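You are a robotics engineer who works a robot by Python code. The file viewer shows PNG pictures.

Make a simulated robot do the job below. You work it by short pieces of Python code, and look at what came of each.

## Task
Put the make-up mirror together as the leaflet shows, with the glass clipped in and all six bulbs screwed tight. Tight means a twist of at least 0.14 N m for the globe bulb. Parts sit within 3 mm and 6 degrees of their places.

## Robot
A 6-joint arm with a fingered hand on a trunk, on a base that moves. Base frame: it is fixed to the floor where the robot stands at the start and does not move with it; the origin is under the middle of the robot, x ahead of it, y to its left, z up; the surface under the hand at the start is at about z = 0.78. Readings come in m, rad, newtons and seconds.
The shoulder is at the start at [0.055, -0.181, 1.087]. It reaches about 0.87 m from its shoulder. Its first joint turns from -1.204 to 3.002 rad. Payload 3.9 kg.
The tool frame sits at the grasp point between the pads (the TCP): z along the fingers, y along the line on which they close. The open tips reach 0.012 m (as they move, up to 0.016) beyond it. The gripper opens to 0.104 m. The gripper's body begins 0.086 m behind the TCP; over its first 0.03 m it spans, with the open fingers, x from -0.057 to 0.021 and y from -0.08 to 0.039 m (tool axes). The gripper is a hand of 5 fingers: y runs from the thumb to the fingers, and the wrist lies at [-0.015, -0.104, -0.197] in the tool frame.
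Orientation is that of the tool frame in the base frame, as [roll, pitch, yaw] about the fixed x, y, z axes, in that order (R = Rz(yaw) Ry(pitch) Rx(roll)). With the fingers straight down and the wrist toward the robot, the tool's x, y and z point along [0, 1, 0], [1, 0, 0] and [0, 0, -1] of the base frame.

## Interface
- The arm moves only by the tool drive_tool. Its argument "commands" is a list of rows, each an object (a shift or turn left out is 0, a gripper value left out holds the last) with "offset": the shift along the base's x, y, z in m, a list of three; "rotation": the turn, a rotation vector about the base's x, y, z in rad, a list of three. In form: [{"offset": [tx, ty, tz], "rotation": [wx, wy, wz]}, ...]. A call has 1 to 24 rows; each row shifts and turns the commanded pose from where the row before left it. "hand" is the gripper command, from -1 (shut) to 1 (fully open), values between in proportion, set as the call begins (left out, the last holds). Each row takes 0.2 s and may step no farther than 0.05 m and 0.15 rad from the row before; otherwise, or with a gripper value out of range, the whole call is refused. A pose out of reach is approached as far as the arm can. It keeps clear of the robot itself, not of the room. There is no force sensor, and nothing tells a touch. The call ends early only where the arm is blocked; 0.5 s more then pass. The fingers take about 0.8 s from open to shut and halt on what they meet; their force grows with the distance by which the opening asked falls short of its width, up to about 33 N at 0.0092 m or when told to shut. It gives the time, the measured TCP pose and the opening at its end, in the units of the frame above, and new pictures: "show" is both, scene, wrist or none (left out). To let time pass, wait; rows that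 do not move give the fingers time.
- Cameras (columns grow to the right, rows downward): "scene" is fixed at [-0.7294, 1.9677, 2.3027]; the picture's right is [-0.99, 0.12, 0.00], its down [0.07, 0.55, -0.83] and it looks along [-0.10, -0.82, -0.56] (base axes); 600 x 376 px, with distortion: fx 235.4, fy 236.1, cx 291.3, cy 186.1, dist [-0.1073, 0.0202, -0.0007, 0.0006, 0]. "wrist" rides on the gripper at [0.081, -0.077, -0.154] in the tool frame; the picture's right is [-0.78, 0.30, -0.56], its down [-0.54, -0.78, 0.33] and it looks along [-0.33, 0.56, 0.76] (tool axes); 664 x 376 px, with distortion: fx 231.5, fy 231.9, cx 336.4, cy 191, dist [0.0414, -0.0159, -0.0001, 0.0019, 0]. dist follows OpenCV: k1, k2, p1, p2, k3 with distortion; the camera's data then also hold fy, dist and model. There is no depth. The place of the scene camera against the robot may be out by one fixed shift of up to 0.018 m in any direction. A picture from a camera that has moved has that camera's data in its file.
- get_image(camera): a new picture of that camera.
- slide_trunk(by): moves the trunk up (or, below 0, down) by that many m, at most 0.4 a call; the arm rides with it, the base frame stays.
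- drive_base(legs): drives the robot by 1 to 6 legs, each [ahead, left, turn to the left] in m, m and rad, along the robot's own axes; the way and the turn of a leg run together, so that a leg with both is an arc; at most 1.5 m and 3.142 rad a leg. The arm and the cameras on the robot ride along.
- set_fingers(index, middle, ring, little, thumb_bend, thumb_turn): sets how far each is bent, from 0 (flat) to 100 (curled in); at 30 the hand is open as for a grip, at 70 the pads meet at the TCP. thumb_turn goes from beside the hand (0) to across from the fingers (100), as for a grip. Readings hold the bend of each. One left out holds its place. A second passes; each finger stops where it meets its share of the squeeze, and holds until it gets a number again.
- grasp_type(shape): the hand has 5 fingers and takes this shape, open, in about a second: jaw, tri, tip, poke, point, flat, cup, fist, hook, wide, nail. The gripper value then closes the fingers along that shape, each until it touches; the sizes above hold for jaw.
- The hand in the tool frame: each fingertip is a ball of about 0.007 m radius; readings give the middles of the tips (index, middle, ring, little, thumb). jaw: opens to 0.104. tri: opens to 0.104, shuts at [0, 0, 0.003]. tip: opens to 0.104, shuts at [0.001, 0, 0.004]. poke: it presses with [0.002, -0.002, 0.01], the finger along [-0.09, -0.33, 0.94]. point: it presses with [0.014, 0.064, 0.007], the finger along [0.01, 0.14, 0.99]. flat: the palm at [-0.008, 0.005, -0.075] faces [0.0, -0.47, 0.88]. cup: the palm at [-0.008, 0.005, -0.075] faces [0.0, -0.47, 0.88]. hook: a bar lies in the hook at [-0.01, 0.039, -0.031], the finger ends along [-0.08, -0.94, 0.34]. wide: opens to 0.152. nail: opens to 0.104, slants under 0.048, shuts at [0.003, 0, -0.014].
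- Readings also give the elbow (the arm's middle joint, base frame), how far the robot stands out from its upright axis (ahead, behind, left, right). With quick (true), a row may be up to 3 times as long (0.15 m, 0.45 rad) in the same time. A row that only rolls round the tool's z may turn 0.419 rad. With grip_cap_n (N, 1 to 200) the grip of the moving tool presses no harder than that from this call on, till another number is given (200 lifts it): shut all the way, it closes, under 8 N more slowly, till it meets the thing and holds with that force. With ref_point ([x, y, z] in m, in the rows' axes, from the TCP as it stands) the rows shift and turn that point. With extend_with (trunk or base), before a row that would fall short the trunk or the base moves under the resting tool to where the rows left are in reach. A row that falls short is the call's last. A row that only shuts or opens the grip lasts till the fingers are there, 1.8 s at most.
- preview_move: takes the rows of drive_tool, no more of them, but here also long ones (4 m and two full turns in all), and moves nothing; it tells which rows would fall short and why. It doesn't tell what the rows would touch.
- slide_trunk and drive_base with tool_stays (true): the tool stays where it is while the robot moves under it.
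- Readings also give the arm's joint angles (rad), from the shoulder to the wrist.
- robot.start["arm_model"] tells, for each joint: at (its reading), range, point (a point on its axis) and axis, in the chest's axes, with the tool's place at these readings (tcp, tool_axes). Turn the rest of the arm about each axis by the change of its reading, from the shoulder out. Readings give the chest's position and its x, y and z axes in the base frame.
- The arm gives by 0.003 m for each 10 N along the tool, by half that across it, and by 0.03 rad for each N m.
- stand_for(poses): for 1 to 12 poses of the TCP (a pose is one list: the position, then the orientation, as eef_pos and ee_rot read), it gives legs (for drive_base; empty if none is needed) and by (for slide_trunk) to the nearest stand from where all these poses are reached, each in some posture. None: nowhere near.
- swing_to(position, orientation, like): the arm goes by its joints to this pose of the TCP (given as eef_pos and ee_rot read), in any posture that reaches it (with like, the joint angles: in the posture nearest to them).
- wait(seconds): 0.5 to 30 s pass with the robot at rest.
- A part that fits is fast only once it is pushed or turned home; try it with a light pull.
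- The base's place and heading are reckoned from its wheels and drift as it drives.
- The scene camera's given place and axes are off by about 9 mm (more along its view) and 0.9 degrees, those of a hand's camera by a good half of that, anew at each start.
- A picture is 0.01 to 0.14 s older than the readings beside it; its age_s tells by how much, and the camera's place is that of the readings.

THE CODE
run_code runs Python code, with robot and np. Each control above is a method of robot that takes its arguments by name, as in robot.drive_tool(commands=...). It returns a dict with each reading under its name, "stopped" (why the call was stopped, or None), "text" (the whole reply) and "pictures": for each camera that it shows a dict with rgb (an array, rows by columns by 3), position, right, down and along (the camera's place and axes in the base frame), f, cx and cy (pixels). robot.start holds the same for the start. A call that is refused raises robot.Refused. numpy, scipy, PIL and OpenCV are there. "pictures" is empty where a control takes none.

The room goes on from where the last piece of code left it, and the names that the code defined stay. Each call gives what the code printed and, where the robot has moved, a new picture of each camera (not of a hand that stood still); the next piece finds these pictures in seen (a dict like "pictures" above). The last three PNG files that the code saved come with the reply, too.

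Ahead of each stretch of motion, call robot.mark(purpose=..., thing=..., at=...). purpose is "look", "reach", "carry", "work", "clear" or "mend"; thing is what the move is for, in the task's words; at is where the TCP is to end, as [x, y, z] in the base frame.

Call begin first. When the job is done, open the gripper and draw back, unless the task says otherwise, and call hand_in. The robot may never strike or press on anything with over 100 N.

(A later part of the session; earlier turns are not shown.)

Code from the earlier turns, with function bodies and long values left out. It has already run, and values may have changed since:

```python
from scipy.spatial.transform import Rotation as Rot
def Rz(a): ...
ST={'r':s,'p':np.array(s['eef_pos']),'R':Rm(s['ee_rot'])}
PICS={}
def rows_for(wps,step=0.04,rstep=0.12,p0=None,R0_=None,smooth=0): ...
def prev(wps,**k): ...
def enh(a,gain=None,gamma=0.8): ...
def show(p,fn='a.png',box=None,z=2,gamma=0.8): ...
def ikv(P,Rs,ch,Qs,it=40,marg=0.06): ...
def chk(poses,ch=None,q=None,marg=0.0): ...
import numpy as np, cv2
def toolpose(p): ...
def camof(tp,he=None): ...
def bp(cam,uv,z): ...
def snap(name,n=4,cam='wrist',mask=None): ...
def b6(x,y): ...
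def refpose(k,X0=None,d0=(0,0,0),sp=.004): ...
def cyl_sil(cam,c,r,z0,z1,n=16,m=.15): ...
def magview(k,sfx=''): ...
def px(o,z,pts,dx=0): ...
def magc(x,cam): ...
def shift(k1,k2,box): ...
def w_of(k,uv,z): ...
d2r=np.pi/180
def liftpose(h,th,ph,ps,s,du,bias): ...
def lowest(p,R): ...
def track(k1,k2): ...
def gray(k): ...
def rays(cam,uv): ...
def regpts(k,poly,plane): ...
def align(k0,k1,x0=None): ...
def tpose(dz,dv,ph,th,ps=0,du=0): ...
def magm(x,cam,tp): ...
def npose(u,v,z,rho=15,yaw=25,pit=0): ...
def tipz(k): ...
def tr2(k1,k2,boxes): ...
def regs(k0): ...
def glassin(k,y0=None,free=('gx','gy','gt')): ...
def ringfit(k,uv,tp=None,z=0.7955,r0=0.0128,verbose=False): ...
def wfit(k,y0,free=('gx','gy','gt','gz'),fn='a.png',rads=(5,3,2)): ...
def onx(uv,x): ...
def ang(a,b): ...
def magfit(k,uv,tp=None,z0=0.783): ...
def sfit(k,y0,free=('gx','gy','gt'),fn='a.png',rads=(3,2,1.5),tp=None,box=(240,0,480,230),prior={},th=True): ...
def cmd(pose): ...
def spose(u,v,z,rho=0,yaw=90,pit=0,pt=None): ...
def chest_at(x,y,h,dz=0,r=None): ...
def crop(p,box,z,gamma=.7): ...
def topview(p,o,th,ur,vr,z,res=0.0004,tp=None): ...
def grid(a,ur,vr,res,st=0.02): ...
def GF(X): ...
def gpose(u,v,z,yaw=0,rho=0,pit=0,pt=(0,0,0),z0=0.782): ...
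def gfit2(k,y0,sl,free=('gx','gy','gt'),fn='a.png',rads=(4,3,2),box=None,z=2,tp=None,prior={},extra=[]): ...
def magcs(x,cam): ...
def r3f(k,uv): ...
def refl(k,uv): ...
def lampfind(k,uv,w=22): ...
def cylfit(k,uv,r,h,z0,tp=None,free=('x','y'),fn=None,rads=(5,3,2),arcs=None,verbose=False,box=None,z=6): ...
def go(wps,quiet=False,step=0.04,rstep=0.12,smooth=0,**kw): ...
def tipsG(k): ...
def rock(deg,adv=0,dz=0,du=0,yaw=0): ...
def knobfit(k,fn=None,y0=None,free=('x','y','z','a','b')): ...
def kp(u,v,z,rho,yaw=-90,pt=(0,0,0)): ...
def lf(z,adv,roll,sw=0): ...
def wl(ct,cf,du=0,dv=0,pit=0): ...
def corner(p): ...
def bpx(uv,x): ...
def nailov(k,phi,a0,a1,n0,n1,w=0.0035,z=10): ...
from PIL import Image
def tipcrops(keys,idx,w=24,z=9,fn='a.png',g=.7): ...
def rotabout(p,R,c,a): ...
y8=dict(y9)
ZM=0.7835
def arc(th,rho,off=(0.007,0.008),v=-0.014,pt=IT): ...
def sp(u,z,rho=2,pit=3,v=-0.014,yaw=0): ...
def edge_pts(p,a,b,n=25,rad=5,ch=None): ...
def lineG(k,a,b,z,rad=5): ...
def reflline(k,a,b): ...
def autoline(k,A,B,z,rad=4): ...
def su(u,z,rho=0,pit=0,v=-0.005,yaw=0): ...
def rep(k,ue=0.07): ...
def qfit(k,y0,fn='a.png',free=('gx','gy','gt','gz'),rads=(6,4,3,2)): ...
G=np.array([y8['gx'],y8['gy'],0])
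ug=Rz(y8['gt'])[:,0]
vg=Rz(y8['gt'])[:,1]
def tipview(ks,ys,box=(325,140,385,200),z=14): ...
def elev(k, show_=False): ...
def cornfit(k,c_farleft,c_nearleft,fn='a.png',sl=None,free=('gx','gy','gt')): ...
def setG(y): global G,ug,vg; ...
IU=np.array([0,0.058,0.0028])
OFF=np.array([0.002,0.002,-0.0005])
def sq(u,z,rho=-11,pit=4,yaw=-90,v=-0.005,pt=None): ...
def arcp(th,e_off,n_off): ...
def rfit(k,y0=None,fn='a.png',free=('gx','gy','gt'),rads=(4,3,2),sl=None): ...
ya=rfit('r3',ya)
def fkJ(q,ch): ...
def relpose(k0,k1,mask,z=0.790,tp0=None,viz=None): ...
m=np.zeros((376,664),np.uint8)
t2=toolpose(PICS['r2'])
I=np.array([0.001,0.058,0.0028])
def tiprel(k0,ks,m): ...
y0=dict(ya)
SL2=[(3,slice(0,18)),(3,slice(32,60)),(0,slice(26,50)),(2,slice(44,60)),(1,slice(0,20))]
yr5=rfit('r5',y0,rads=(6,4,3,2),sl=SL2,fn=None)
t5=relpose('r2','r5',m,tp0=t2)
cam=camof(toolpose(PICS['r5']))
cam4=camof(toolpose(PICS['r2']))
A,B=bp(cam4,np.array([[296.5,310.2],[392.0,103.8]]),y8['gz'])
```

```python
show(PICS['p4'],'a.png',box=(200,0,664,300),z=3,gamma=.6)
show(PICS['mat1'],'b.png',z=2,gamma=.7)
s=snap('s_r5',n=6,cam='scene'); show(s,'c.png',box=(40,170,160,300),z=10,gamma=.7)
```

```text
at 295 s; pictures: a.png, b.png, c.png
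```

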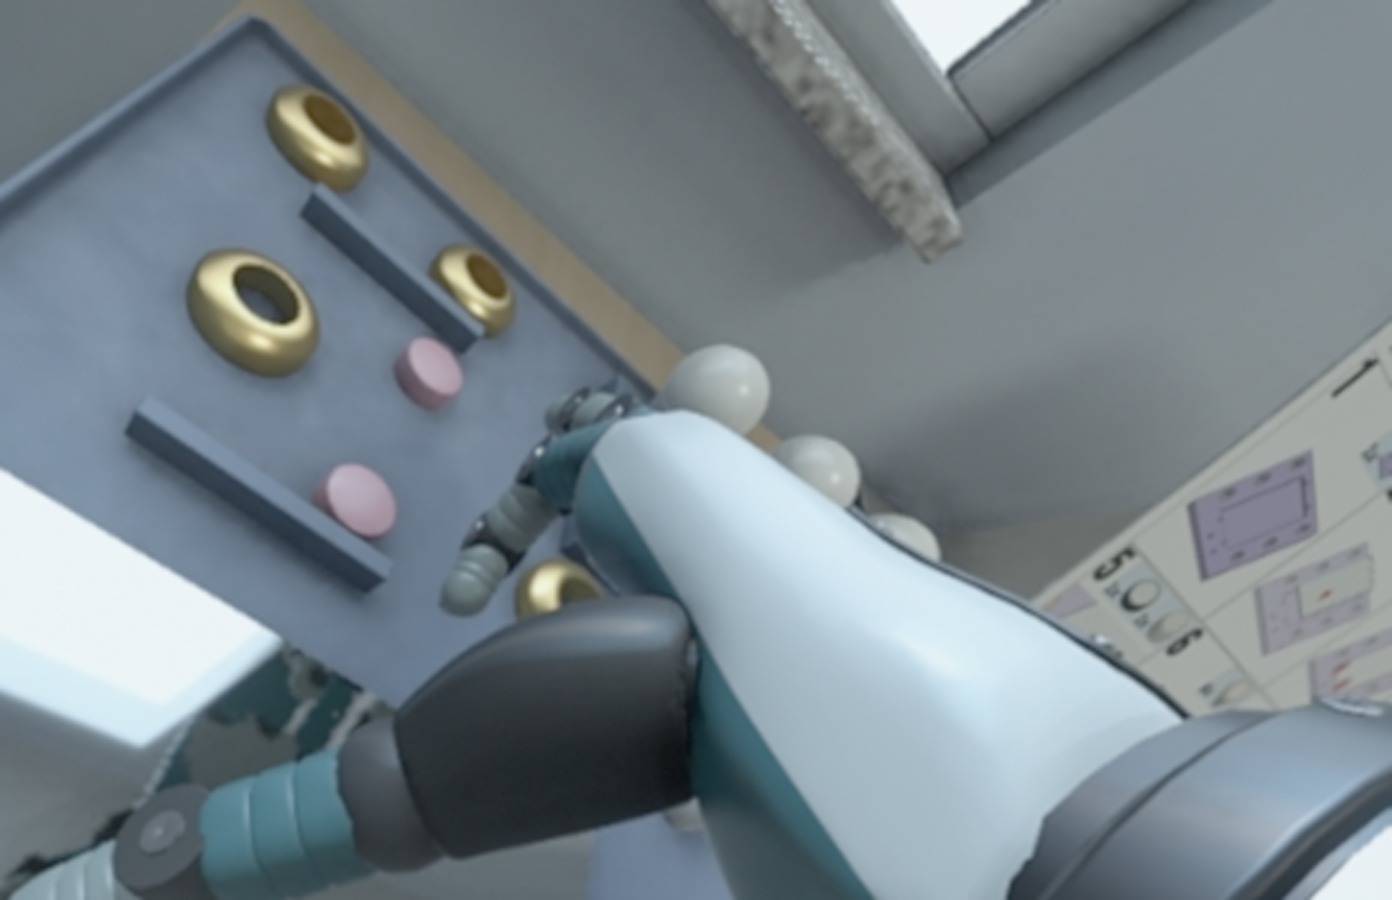

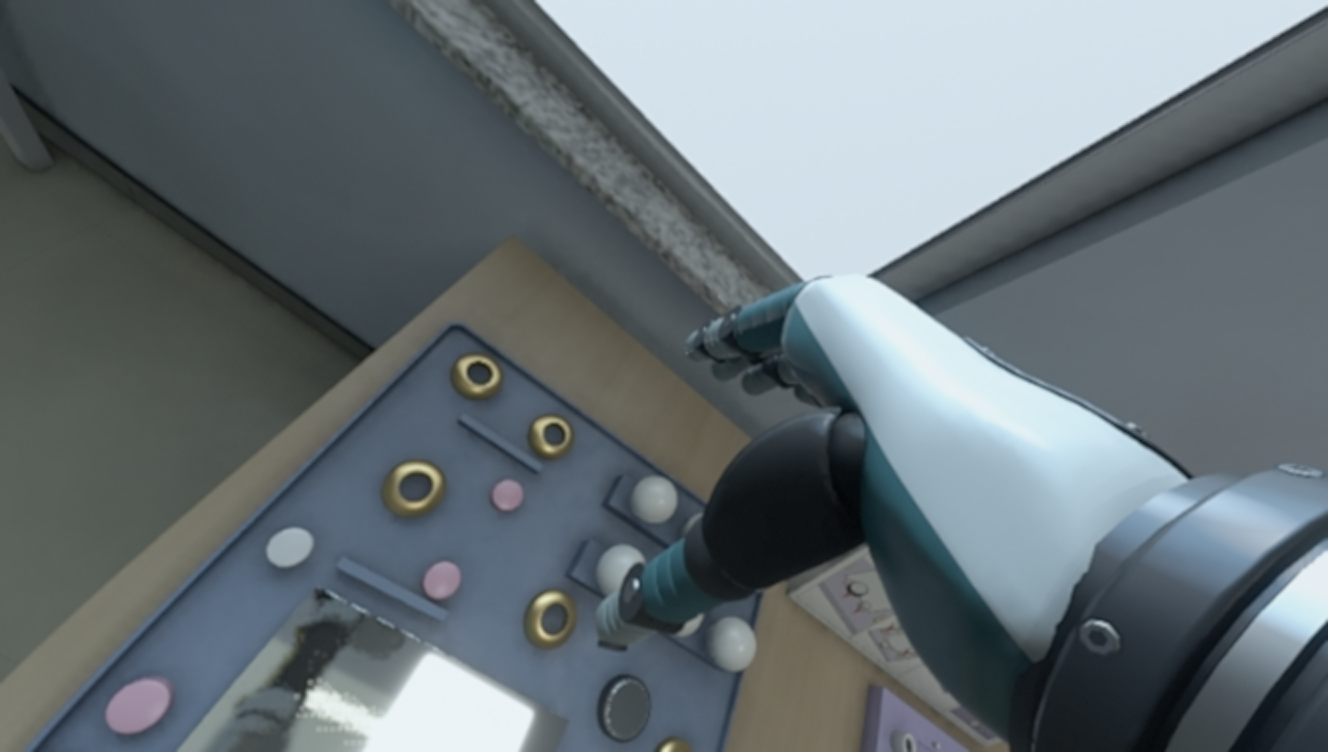

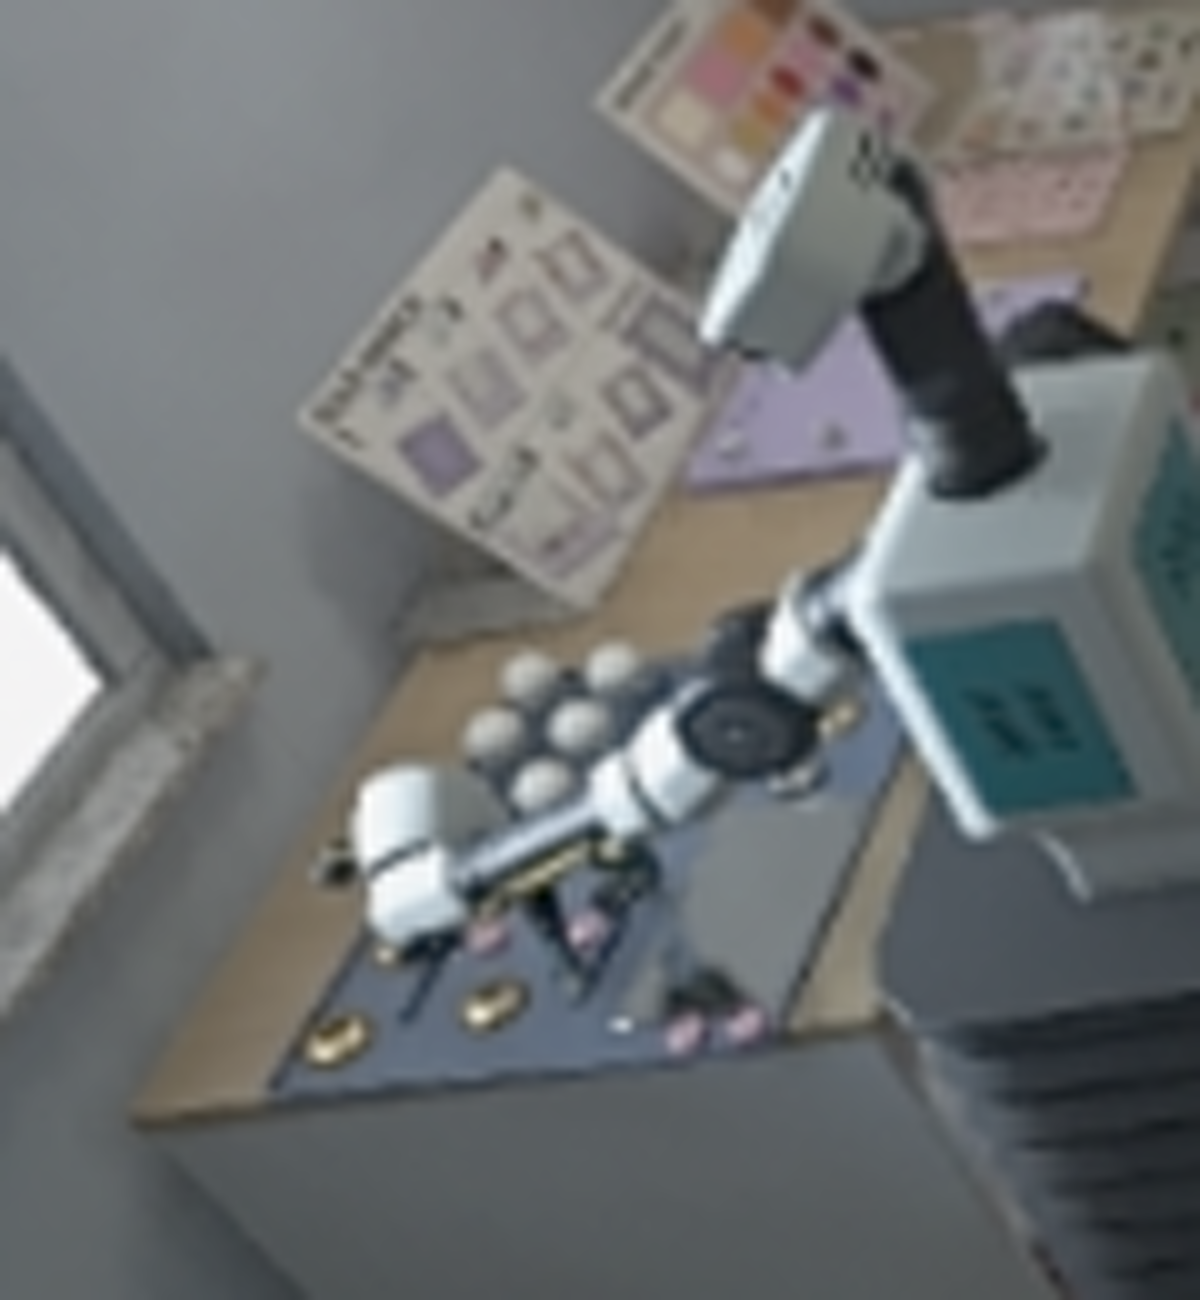

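```python
y0=dict(yr5); c=G+(-0.0112)*ug+0.008*vg; y0.update(gx=c[0],gy=c[1],gt=y8['gt']+0.01)
yr5=rfit('r5',y0,rads=(3,2),sl=SL2)
Gs=(G.copy(),dict(y8)); setG(yr5)
def feas(pose,ch,q0):
    Q,e=ikv([pose[0]],[pose[1]],ch,q0,it=60,marg=0.04); return e[0]<1e-3 and Q[0][3]>0.33 and Q[0][1]>-0.17,Q[0]
q0=np.array([0.64,-0.13,0,0.8,-0.57,-1.46,1.8])
for dz in (0.02,0,-0.02,-0.04):
  for dx in (0,):
    ch=chest_at(0.0337+dx,0.829,0.121,dz)
    for yaw,rho in ((-94,-9),(-75,-12),(-60,-15)):
        out=[]
        for th,dr in ((0,-.003),(10,-.008),(20,-.012),(35,-.018),(50,-.024),(62,-.028)):
            best=None
            for pit in range(12,-40,-2):
                ok,q=feas(sq(*arcp(th,dr+.005,0.003),rho=rho,pit=pit,yaw=yaw),ch,q0)
                if ok: best=pit
                elif best is not None: break
            out.append(best)
        print(dz,dx,yaw,out)
```

```text
n 105 med|r| 0.399 rms 0.725
  gx=531.65(0.14) gy=619.08(0.15) gt=80.82(1.76)
[[73.4, -11.4, 12.4], [76.1, 40.0, 73.2], [62.0, 41.9, 84.0], [79.1, 103.4, 34.8]]
{'gx': 0.5316, 'gy': 0.6191, 'gt': 0.0808}
0.02 0 -94 [None, None, None, None, None, None]
0.02 0 -75 [None, None, None, None, None, None]
0.02 0 -60 [None, None, None, None, None, None]
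0 0 -94 [None, None, None, None, None, None]
0 0 -75 [None, None, None, None, None, None]
0 0 -60 [None, None, None, None, None, -8]
-0.02 0 -94 [None, None, None, None, None, 6]
-0.02 0 -75 [None, None, None, None, 0, -4]
-0.02 0 -60 [None, None, None, None, -6, -12]
-0.04 0 -94 [None, None, None, None, 10, 6]
-0.04 0 -75 [None, None, None, None, 0, -6]
-0.04 0 -60 [None, None, None, 0, -8, -14]
at 295 s; pictures: a.png
```

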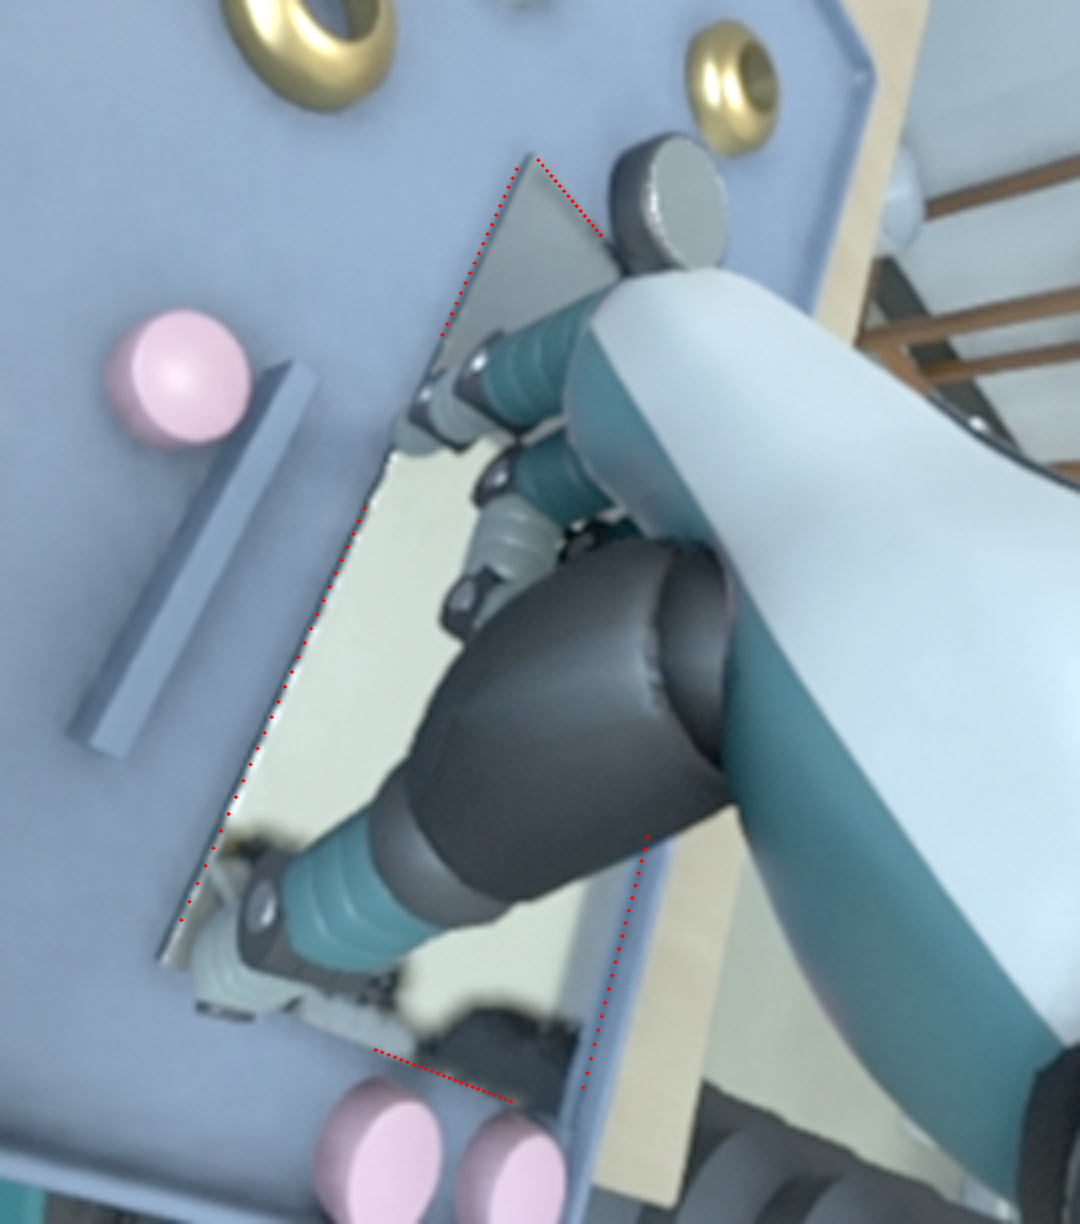

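```python
print(ST['r']['chest position'],ST['r']['chest axes'],ST['r']['joint angles'])
chk([(ST['p'],ST['R']),sq(*arcp(0,0.002,0.003),rho=-9,pit=10,yaw=-94),sq(*arcp(10,-0.003,0.003),rho=-9,pit=-10,yaw=-94)])
```

```text
[0.0066, 0.8255, 1.3171] [[0.9927, 0.1205, -0.0062], [-0.1205, 0.9927, 0.0018], [0.0064, -0.001, 1.0]] [0.862, -0.119, 0.0, 0.398, -0.501, -1.518, 1.785]
[0.601 0.67  0.814] [ 0.76 -0.4   0.    0.81 -2.86 -2.01  1.68] FAIL 0.820
[0.599 0.675 0.799] [ 0.75 -0.4   0.    1.02 -2.86 -2.01  1.67] FAIL 0.849
[0.596 0.674 0.822] [ 0.77 -0.4   0.    0.82 -2.86 -2.01  1.69] FAIL 0.811
at 295 s; pictures: none, as the robot has not moved
```

```python
_AM=robot.start['arm_model']; _Q0=np.array(_AM['at']); _PT=np.array(_AM['point']); _AX=np.array(_AM['axis']); _AX[[0,1,3,4,5,6]]/=np.linalg.norm(_AX[[0,1,3,4,5,6]],axis=1)[:,None]
JI=[0,1,3,4,5,6]; RG=np.array(_AM['range']); _TA=Rot.from_matrix(np.array(_AM['tool_axes']).T).as_matrix()
def fkv(Q):
    n=len(Q); R=np.tile(np.eye(3),(n,1,1)); t=np.zeros((n,3)); P=[];A=[]
    for i in JI:
        p=R@_PT[i]+t; a=R@_AX[i]; P.append(p);A.append(a)
        Ri=Rot.from_rotvec(a*(Q[:,i]-_Q0[i])[:,None]).as_matrix(); t=np.einsum('nij,nj->ni',Ri,t-p)+p; R=Ri@R
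    return R@np.array(_AM['tcp'])+t,R@_TA,np.stack(P,1),np.stack(A,1)
chk([(ST['p'],ST['R'])])
for dz in (0.02,0,-0.02,-0.04):
  for dx in (0,):
    ch=chest_at(0.0337+dx,0.829,0.121,dz)
    for yaw,rho in ((-94,-9),(-75,-12),(-60,-15)):
        out=[]
        for th,dr in ((0,-.003),(10,-.008),(20,-.012),(35,-.018),(50,-.024),(62,-.028)):
            best=None
            for pit in range(12,-40,-2):
                ok,q=feas(sq(*arcp(th,dr+.005,0.003),rho=rho,pit=pit,yaw=yaw),ch,q0)
                if ok: best=pit
                elif best is not None: break
            out.append(best)
        print(dz,dx,yaw,out)
```

```text
[0.601 0.67  0.814] [ 0.87 -0.11  0.    0.37 -0.49 -1.5   1.78] OK
0.02 0 -94 [-2, -8, -14, -22, -30, None]
0.02 0 -75 [-14, -18, -22, -30, -38, None]
0.02 0 -60 [-20, -24, -30, -32, -12, -4]
0 0 -94 [-6, -10, -16, -24, -12, None]
0 0 -75 [-16, -20, -26, -32, None, None]
0 0 -60 [-22, -28, -32, -24, -10, -2]
-0.02 0 -94 [-8, -14, -18, -26, None, None]
-0.02 0 -75 [-18, -22, -28, -34, None, None]
-0.02 0 -60 [-26, -30, -34, -20, -6, 0]
-0.04 0 -94 [-10, -16, -20, -14, None, None]
-0.04 0 -75 [-20, -24, -30, -36, None, None]
-0.04 0 -60 [-28, -32, -36, -18, -6, 2]
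at 295 s; pictures: none, as the robot has not moved
```

```python
V0=-0.005; YW=-94
def liftpath(u_start,thmax=42,drift=0.014,Rr=0.1445,v=V0+0.001):
    w=[]
    for f in (0.2,0.4,0.6,0.8,1.0):
        w.append(sq(u_start,-0.022+f*0.0285,-8.5,10-8*f,YW,v=V0+0.008+(v-V0-0.008)*f)+(0.05,0.15))
    piv=u_start-0.001-np.sqrt(Rr**2-0.0065**2); a0=np.degrees(np.arcsin(0.0065/Rr))
    ths=np.array([1.6,3.6,6,9,12.5,16.5,20.5,24.5,28.5,32.5,36.5,40,42])*thmax/42
    for t in ths:
        a=(t+a0)*d2r; pv=piv-drift*(t/thmax)**0.7
        w.append(sq(pv+Rr*np.cos(a),Rr*np.sin(a),-8.5-3*t/thmax,np.interp(t,[0,3.6,10,20,33,42],[2,-4,-8,-14,-20,-20]),YW,v=v)+(0.05,0.15))
    return w
pre=[sq(0.078,0.016,-9,6,YW,V0),sq(0.077,0.0065,-8.5,10,YW,V0),sq(0.0715,0.006,-8.5,10,YW,V0)]
press=[sq(0.0675,-0.008,-8.5,10,YW,V0+0.005),sq(0.0645,-0.022,-8.5,10,YW,V0+0.008)]
L=liftpath(0.0645)
chk([w[:2] for w in pre+press+L[4::2]])
prev([w[:2] for w in [pre[1]]+L[4::2]],step=.05,rstep=.15)
```

```text
[0.606 0.675 0.812] [ 0.59 -0.15  0.    0.84 -0.63 -1.46  1.88] OK
[0.604 0.675 0.802] [ 0.54 -0.16  0.    0.88 -0.67 -1.39  1.92] OK
[0.599 0.675 0.801] [ 0.51 -0.17  0.    0.91 -0.67 -1.4   1.91] OK
[0.594 0.679 0.787] [ 0.51 -0.17  0.    0.87 -0.69 -1.36  1.94] OK
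[0.591 0.682 0.773] [ 0.51 -0.17  0.    0.82 -0.69 -1.33  1.98] OK
[0.593 0.675 0.802] [ 0.61 -0.16  0.    0.78 -0.62 -1.49  1.87] OK
[0.59  0.675 0.811] [ 0.69 -0.15  0.    0.69 -0.58 -1.56  1.83] OK
[0.587 0.674 0.825] [ 0.72 -0.14  0.    0.68 -0.55 -1.63  1.78] OK
[0.58  0.674 0.843] [ 0.76 -0.14  0.    0.68 -0.53 -1.73  1.73] OK
[0.571 0.673 0.862] [ 0.78 -0.13  0.    0.7  -0.51 -1.83  1.68] OK
[0.56  0.672 0.88 ] [ 0.78 -0.13  0.    0.75 -0.5  -1.93  1.63] OK
[0.546 0.67  0.895] [ 0.72 -0.13  0.    0.9  -0.51 -2.01  1.58] FAIL 0.002
10 every row is in reach
fingertips at the last pose, as now bent (base frame): [[0.543, 0.615, 0.882], [0.555, 0.666, 0.942], [0.543, 0.667, 0.955], [0.535, 0.667, 0.964], [0.55, 0.73, 0.903]]
at 297 s; pictures: scene, wrist
```

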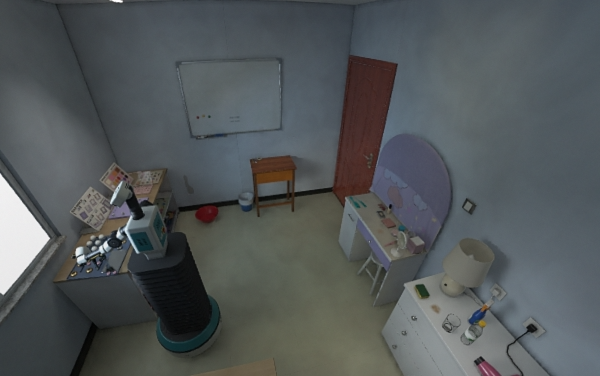

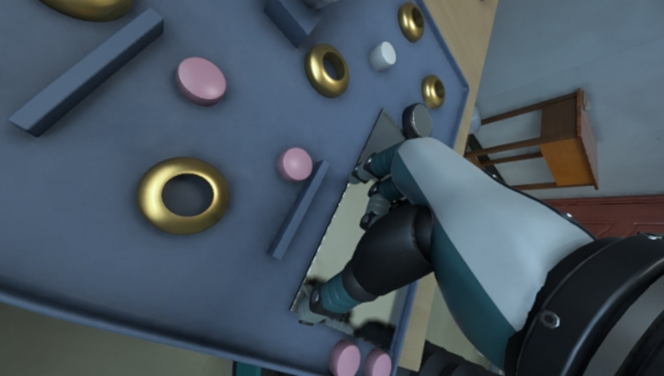

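```python
V0=-0.020
def liftpath(u_start,thmax=42,drift=0.014,Rr=0.1445,v=V0+0.001):
    w=[]
    for f in (0.2,0.4,0.6,0.8,1.0):
        w.append(sq(u_start,-0.022+f*0.0285,-8.5,10-8*f,YW,v=V0+0.008+(v-V0-0.008)*f)+(0.05,0.15))
    piv=u_start-0.001-np.sqrt(Rr**2-0.0065**2); a0=np.degrees(np.arcsin(0.0065/Rr))
    ths=np.array([1.6,3.6,6,9,12.5,16.5,20.5,24.5,28.5,32.5,36.5,40,42])*thmax/42
    for t in ths:
        a=(t+a0)*d2r; pv=piv-drift*(t/thmax)**0.7
        w.append(sq(pv+Rr*np.cos(a),Rr*np.sin(a),-8.5-2*t/thmax,np.interp(t,[0,3.6,10,20,33,42],[2,-4,-8,-14,-18,-17]),YW,v=v)+(0.05,0.15))
    return w
pre=[sq(0.078,0.016,-9,6,YW,V0),sq(0.077,0.0065,-8.5,10,YW,V0)+(0.005,),sq(0.0715,0.006,-8.5,10,YW,V0)+(0.004,)]
press=[sq(0.0675,-0.008,-8.5,10,YW,V0+0.005),sq(0.0645,-0.022,-8.5,10,YW,V0+0.008)]
robot.mark(purpose='mend',thing='glass: set the side of the index at its far edge again',at=pre[-1][0].tolist())
go(pre)
p=snap('r6',n=2); ya=rfit('r6',y8,fn=None,sl=SL2); print(ST['r']['fingertips'][0])
robot.mark(purpose='work',thing='glass: tip it up on its near edge',at=liftpath(0.0645)[-1][0].tolist())
go(press,step=0.006)
p=snap('r7',n=2); yb=rfit('r7',ya,sl=SL2); F=np.array(ST['r']['fingertips']); t6=toolpose(PICS['r6']); t7=relpose('r6','r7',m)
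print(F[0]*1000,GF(t7[0]+t7[1]@F[0])*1000,'thumb',GF(t7[0]+t7[1]@F[4])*1000,'r6:',GF(t6[0]+t6[1]@I)*1000)
```

```text
t 299.4 pos [0.6025, 0.6605, 0.7998] rot [-2.995, -0.175, 0.015] gap 0.0929 q [0.511, -0.143, 0.0, 0.922, -0.66, -1.393, 1.895] stopped None
  err mm [ 2.6  0.7 -1.4] rad [-0.002 -0.     0.004]
r6 3 tcp [0.6058 0.6601 0.7995] err mm [ 5.8742  0.2512 -1.7093] rot err [-0.0024 -0.0051  0.0006]
n 72 med|r| 0.497 rms 0.746
  gx=531.81(0.15) gy=618.06(0.19) gt=84.70(1.99)
[[76.5, -21.0, 2.3], [59.9, 33.7, 57.5], [43.1, 36.9, 62.7], [79.5, 94.1, 19.1]]
{'gx': 0.5318, 'gy': 0.6181, 'gt': 0.0847}
[0.0014, 0.0575, 0.0024]
t 302.5 pos [0.5993, 0.6647, 0.7952] rot [-3.069, -0.201, 0.029] gap 0.0962 q [0.515, -0.164, 0.0, 0.85, -0.761, -1.349, 1.965] stopped None
  err mm [ 7.  -2.6 22. ] rad [-0.074 -0.028  0.004]
r7 3 tcp [0.603  0.664  0.7953] err mm [10.6534 -3.2314 22.1512] rot err [-0.0719 -0.0329  0.0039]
n 75 med|r| 0.279 rms 0.635
  gx=531.76(0.11) gy=617.77(0.15) gt=75.89(1.52)
[[74.2, -16.7, 1.7], [56.2, 41.8, 52.9], [39.2, 45.1, 57.6], [75.9, 99.5, 10.8]]
{'gx': 0.5318, 'gy': 0.6178, 'gt': 0.0759}
n 87 med res 0.32 corr mm [ 0.61  1.37 -0.39] [-0.0004  0.0006 -0.0002]
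[ 0.9 57.7  2.9] [ 74.7824 -17.0203 788.1047] thumb [ 77.1063  99.1224 797.1587] r6: [ 76.2909 -22.1553 788.6172]
at 303 s; pictures: scene, wrist, a.png
```

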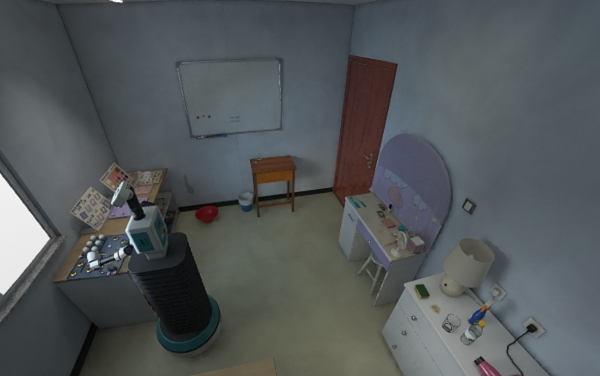

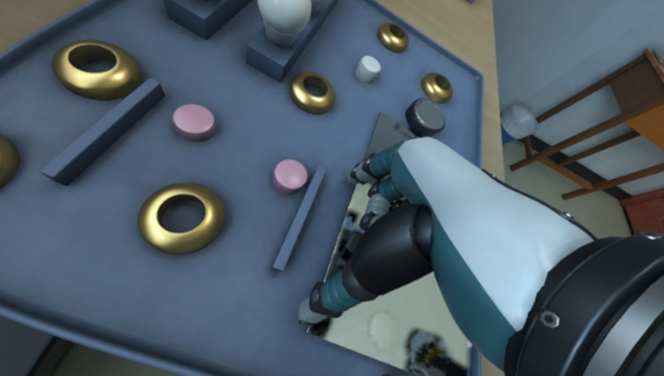

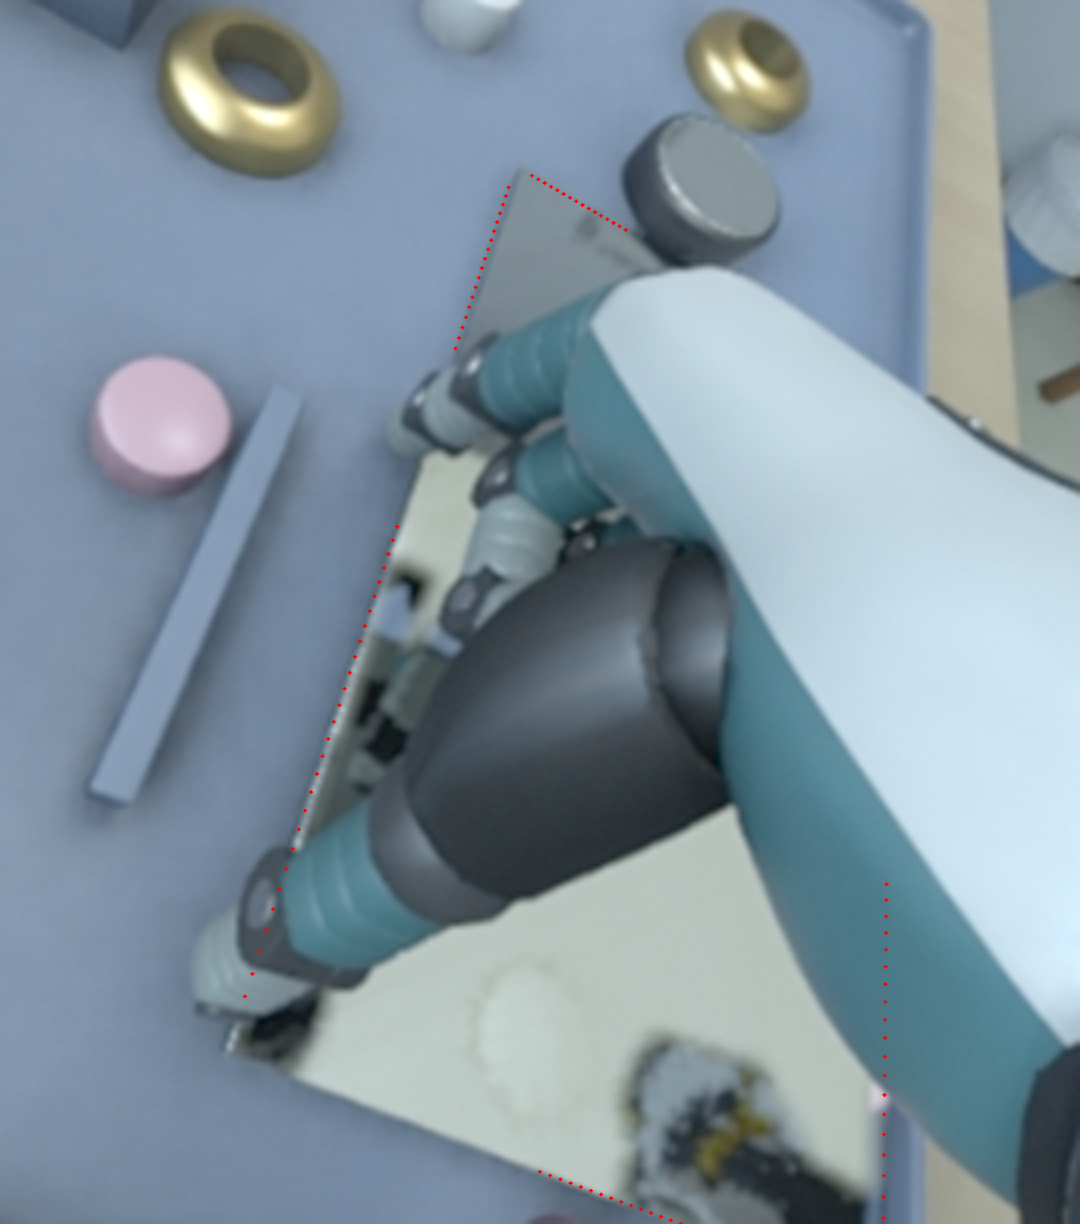

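```python
w=[sq(0.0655,-0.0225,-7.5,8,YW,V0+0.016)]
prev(w)
go(w,step=0.004)
p=snap('r8',n=2); F=np.array(ST['r']['fingertips']); t8=relpose('r6','r8',m)
print(F[0]*1000,GF(t8[0]+t8[1]@F[0])*1000,'thumb',GF(t8[0]+t8[1]@F[4])*1000,'r6:',GF(t6[0]+t6[1]@I)*1000)
yb=rfit('r8',ya,sl=SL2,fn=None)
ims=[cv2.resize(enh(PICS[k]['rgb'][140:200,335:395],gamma=.7),None,fx=14,fy=14,interpolation=cv2.INTER_CUBIC) for k in ('r7','r8')]
Image.fromarray(np.hstack(ims)).save('a.png')
```

```text
1 every row is in reach
fingertips at the last pose, as now bent (base frame): [[0.597, 0.62, 0.761], [0.579, 0.674, 0.816], [0.562, 0.676, 0.822], [0.55, 0.676, 0.827], [0.593, 0.735, 0.777]]
t 304.0 pos [0.6031, 0.6729, 0.7911] rot [-3.086, -0.161, 0.034] gap 0.0971 q [0.565, -0.178, 0.0, 0.747, -0.782, -1.358, 1.991] stopped None
  err mm [ 9.9 -2.6 19.4] rad [-0.074 -0.023  0.012]
r8 3 tcp [0.6064 0.6717 0.7914] err mm [13.1924 -3.8176 19.6168] rot err [-0.0729 -0.0273  0.0082]
n 87 med res 0.56 corr mm [-0.31  1.47 -0.94] [-0.0033 -0.0019 -0.0008]
[ 0.  63.8 -0.3] [ 75.8345 -15.7845 787.3723] thumb [ 80.4295 106.6836 791.4793] r6: [ 76.2909 -22.1553 788.6172]
n 87 med|r| 0.262 rms 0.778
  gx=533.10(0.12) gy=616.67(0.16) gt=77.26(1.57)
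[[74.9, -14.5, 1.3], [60.8, 51.0, 49.7], [44.1, 54.4, 54.9], [78.9, 108.0, 5.8]]
{'gx': 0.5331, 'gy': 0.6167, 'gt': 0.0773}
at 305 s; pictures: scene, wrist, a.png
```

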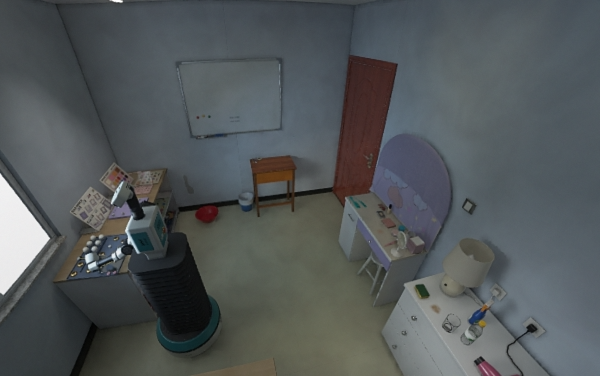

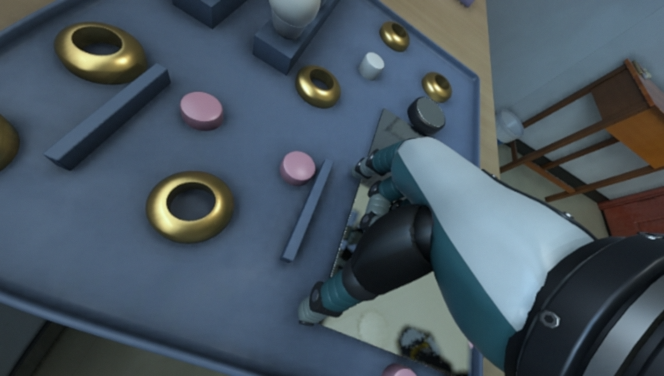

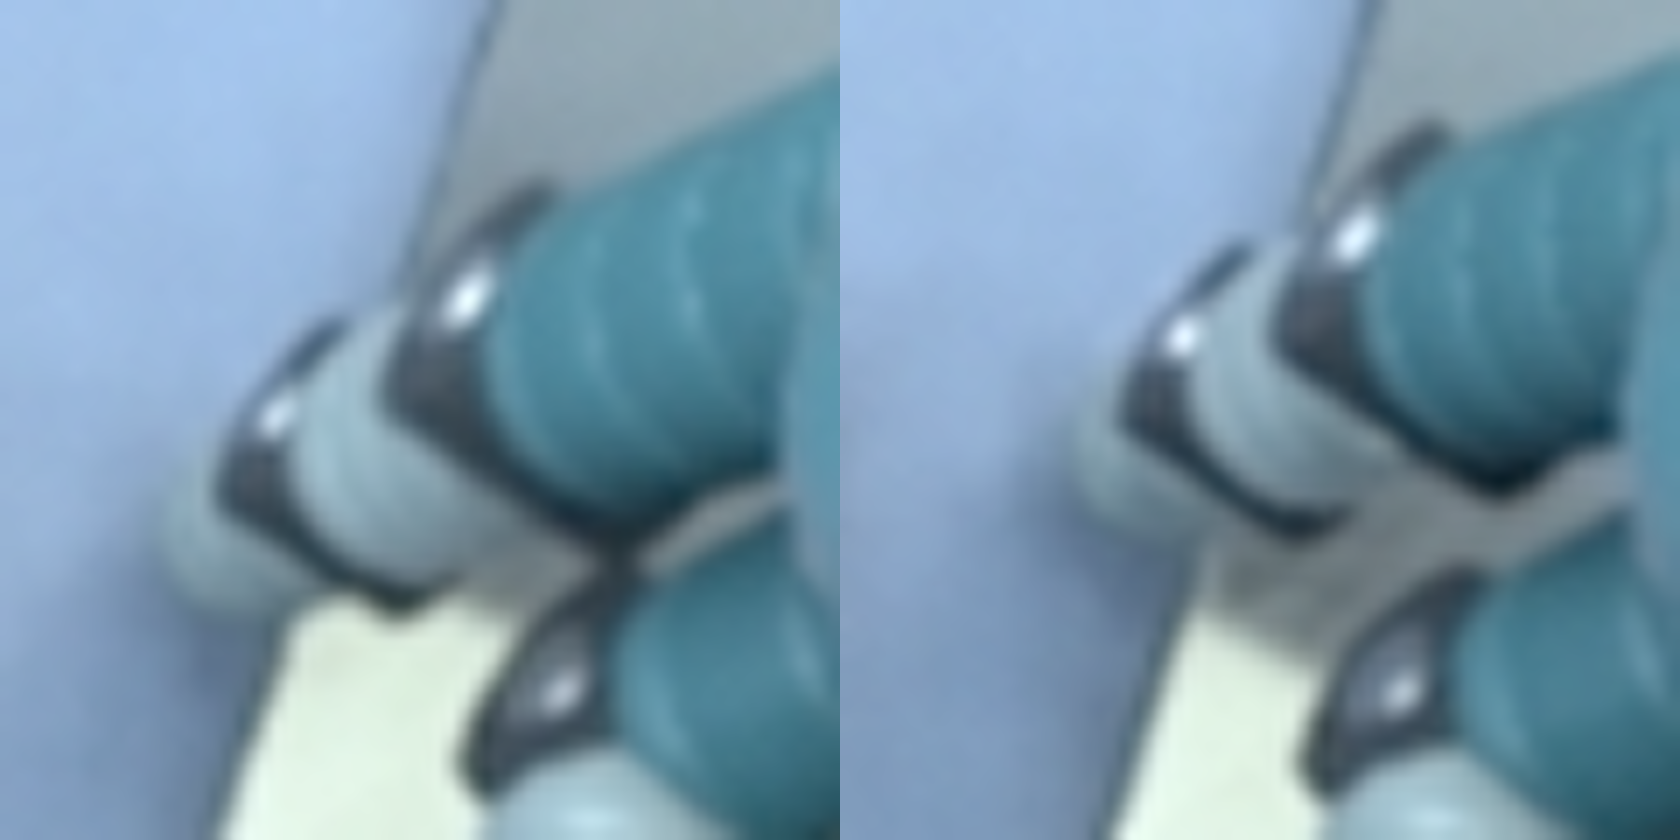

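```python
def liftpath(u_start=0.0645,thmax=42,drift=0.015,Rr=0.1445,v=-0.0145):
    w=[]
    for f in (0.2,0.4,0.6,0.8,1.0):
        w.append(sq(0.0655+(u_start-0.0655)*f,-0.0225+f*0.030,-7.5-f,8-7*f,YW,v=-0.004+(v+0.004)*f)+(0.05,0.15))
    piv=u_start-0.001-np.sqrt(Rr**2-0.0075**2); a0=np.degrees(np.arcsin(0.0075/Rr))
    ths=np.array([1.6,3.6,6,9,12.5,16.5,20.5,24.5,28.5,32.5,36.5,40,42])*thmax/42
    for t in ths:
        a=(t+a0)*d2r; pv=piv-drift*(t/thmax)**0.7
        w.append(sq(pv+Rr*np.cos(a),Rr*np.sin(a),-8.5-2*t/thmax,np.interp(t,[0,3.6,10,20,33,42],[1,-4,-8,-14,-18,-17]),YW,v=v)+(0.05,0.15))
    return w
L=liftpath()
rows,_,_=rows_for(L); pv=robot.preview_move(commands=rows)['text']; print(len(rows),pv)
if pv.startswith('every row'):
    r=go(L,show='wrist'); p=dict(r['pictures']['wrist']); p['r']={k:v for k,v in r.items() if k!='pictures'}; p['rgb']=p['rgb'].astype(np.float32); PICS['r9']=p
    show(p,z=2,gamma=.6); print(r['fingertips'][0])
```

```text
18 would fall short: row 18 (row 18: joint 5 at its end (1 is at the shoulder); short by 0.004 m and 0.0 rad; no clear posture reaches the last pose from here; it does with the base 0.0 m ahead and 0.1 to the left; it does with the tool turned by [0.175, -0.175, -0.087] rad about the base axes; with extend_with the robot looks for a place from which the rows are in reach)
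fingertips at the last pose, as now bent (base frame): [[0.539, 0.598, 0.887], [0.547, 0.656, 0.945], [0.534, 0.658, 0.958], [0.525, 0.658, 0.967], [0.543, 0.719, 0.906]]
at 305 s; pictures: scene, wrist
```

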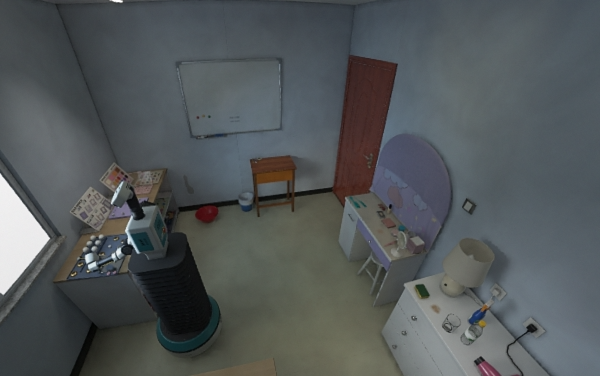

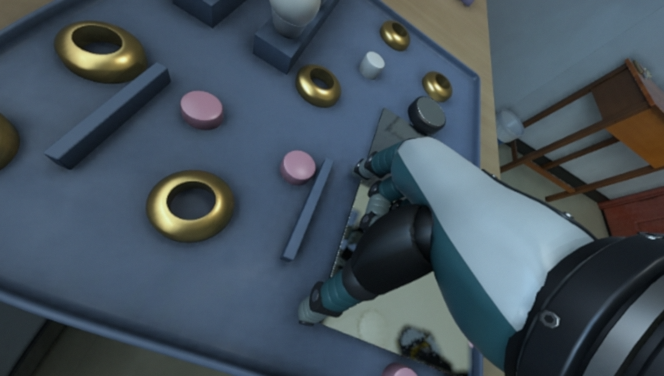

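```python
def liftpath(u_start=0.0645,thmax=40,drift=0.015,Rr=0.1445,v=-0.0145):
    w=[]
    for f in (0.2,0.4,0.6,0.8,1.0):
        w.append(sq(0.0655+(u_start-0.0655)*f,-0.0225+f*0.030,-7.5-f,8-7*f,YW,v=-0.004+(v+0.004)*f)+(0.05,0.15))
    piv=u_start-0.001-np.sqrt(Rr**2-0.0075**2); a0=np.degrees(np.arcsin(0.0075/Rr))
    ths=np.array([1.6,3.6,6,9,12.5,16.5,20.5,24.5,28.5,32.5,36.5,40,42])*thmax/42
    for t in ths:
        a=(t+a0)*d2r; pv=piv-drift*(t/thmax)**0.7
        w.append(sq(pv+Rr*np.cos(a),Rr*np.sin(a),-8.5-1*t/thmax,np.interp(t,[0,3.6,10,20,30,40],[1,-4,-8,-13,-15,-15]),YW,v=v)+(0.05,0.15))
    return w
L=liftpath()
rows,_,_=rows_for(L); pv=robot.preview_move(commands=rows)['text']; print(len(rows),pv)
def keep(r,k):
    p=dict(r['pictures']['wrist']); p['r']={a:v for a,v in r.items() if a!='pictures'}; p['rgb']=p['rgb'].astype(np.float32); p['name']=k; PICS[k]=p; return p
if pv.startswith('every row'):
    r=go(L,show='wrist'); p=keep(r,'r9'); show(p,z=2,gamma=.6); print(r['fingertips'][0])
```

```text
18 every row is in reach
fingertips at the last pose, as now bent (base frame): [[0.542, 0.598, 0.883], [0.548, 0.658, 0.941], [0.535, 0.659, 0.953], [0.526, 0.659, 0.962], [0.546, 0.72, 0.901]]
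t 309.3 pos [0.5452, 0.6602, 0.8937] rot [-2.979, 0.257, 0.014] gap 0.0989 q [0.634, -0.145, 0.0, 1.052, -0.593, -1.981, 1.559] stopped None
  err mm [ 1.9 -0.  -0.7] rad [-0.003 -0.005  0.004]
[0.0007, 0.0579, 0.0025]
at 309 s; pictures: scene, wrist, a.png
```

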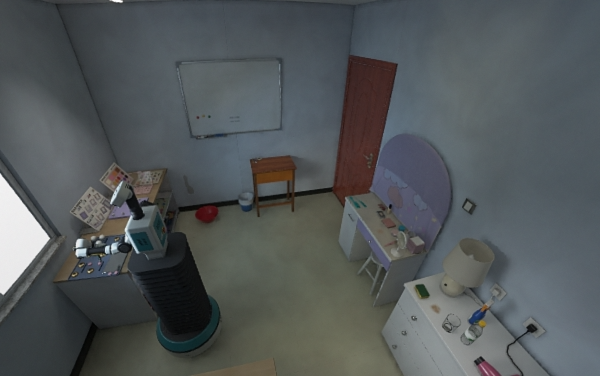

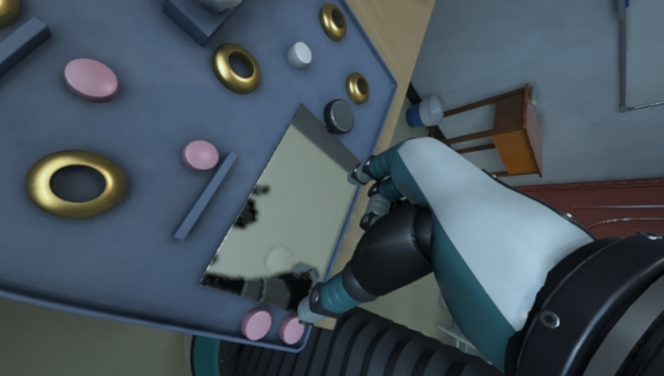

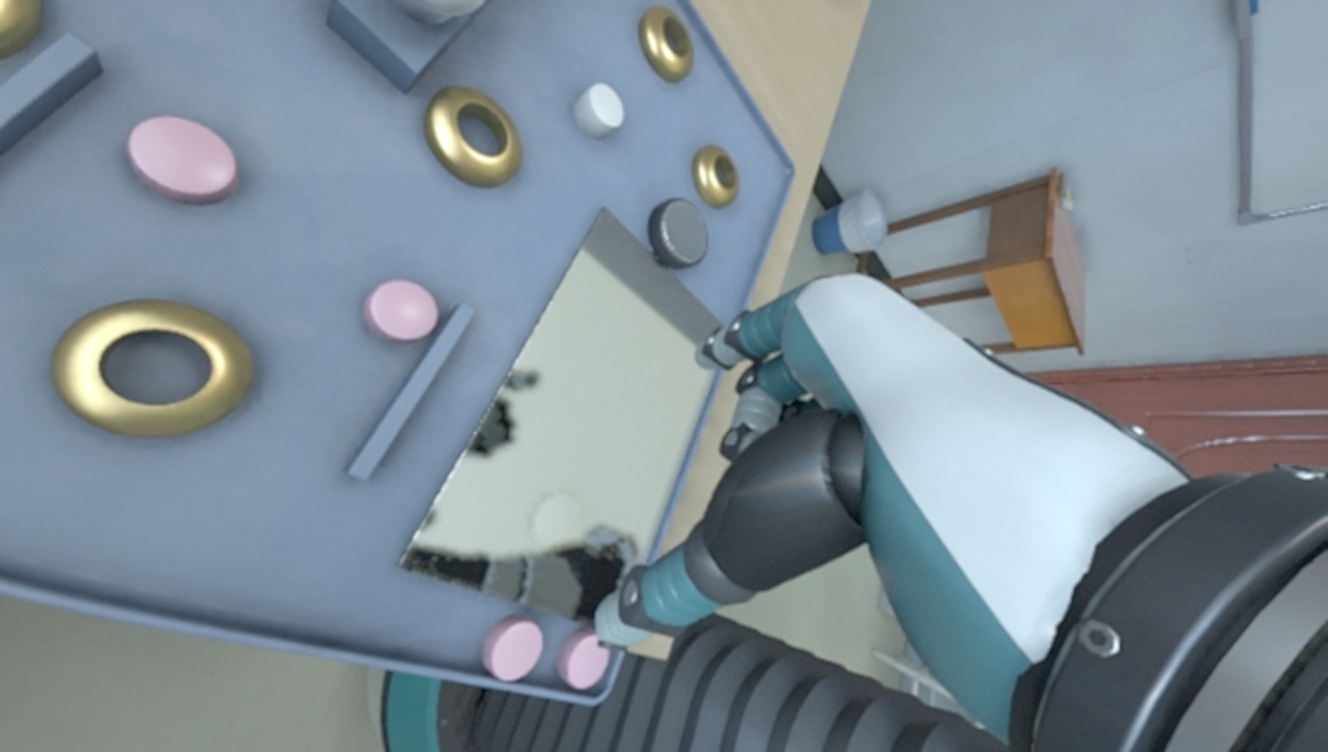

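```python
p=snap('r10',n=3); cam=camof(toolpose(p))
A,B=bp(cam,np.array([[200.3,282.8],[301.2,103.3]]),y8['gz']); print(np.linalg.norm(A-B),GF(A),GF(B))
d=A-B; th=np.arctan2(d[1],d[0])-np.pi/2; c=(A+B)/2-0.07*Rz(th)[:,0]; y0=dict(y8); y0.update(gx=c[0],gy=c[1],gt=th)
yb=gfit2('r10',y0,[(0,slice(0,40)),(1,slice(10,45)),(2,slice(10,60)),(3,slice(0,60))],free=('gx','gy','gt','gz'),rads=(3,2),z=3,box=(150,60,450,376)); print({a:round(float(yb[a]),4) for a in ('gx','gy','gt','gz')})
for i,w in enumerate(L): print(i,(GF(w[0]+OFF+w[1]@IU)*1000-[0,0,ZM*1000]).round(1))
```

```text
r10 4 tcp [0.5477 0.6599 0.8918] err mm [ 4.3942 -0.2773 -2.5986] rot err [-0.0021 -0.0096  0.0044]
0.22646819137175767 [0.0586 0.1173 0.7868] [ 0.0598 -0.1092  0.7868]
n 182 med|r| 0.206 rms 0.716
  gx=521.09(0.15) gy=621.67(0.14) gt=75.09(1.92) gz=785.45(0.22)
[[23.7, -20.3, 94.7], [32.3, 32.0, 154.2], [19.1, 34.5, 166.1], [33.9, 94.3, 114.0]]
{'gx': 0.5211, 'gy': 0.6217, 'gt': 0.0751, 'gz': 0.7855}
0 [ 65.3  -6.1 -16.5]
1 [ 65.1  -8.2 -10.5]
2 [ 64.9 -10.3  -4.5]
3 [ 64.7 -12.4   1.5]
4 [ 64.5 -14.5   7.5]
5 [ 61.7 -14.5  11.3]
6 [ 60.1 -14.5  16.1]
7 [ 58.2 -14.5  21.8]
8 [ 55.7 -14.5  28.9]
9 [ 52.4 -14.5  37.1]
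10 [ 48.3 -14.5  46.3]
11 [ 43.6 -14.5  55.3]
12 [ 38.4 -14.5  64. ]
13 [ 32.8 -14.5  72.5]
14 [ 26.6 -14.5  80.7]
15 [ 19.9 -14.5  88.4]
16 [ 13.6 -14.5  94.9]
17 [  9.9 -14.5  98.5]
at 309 s; pictures: a.png
```

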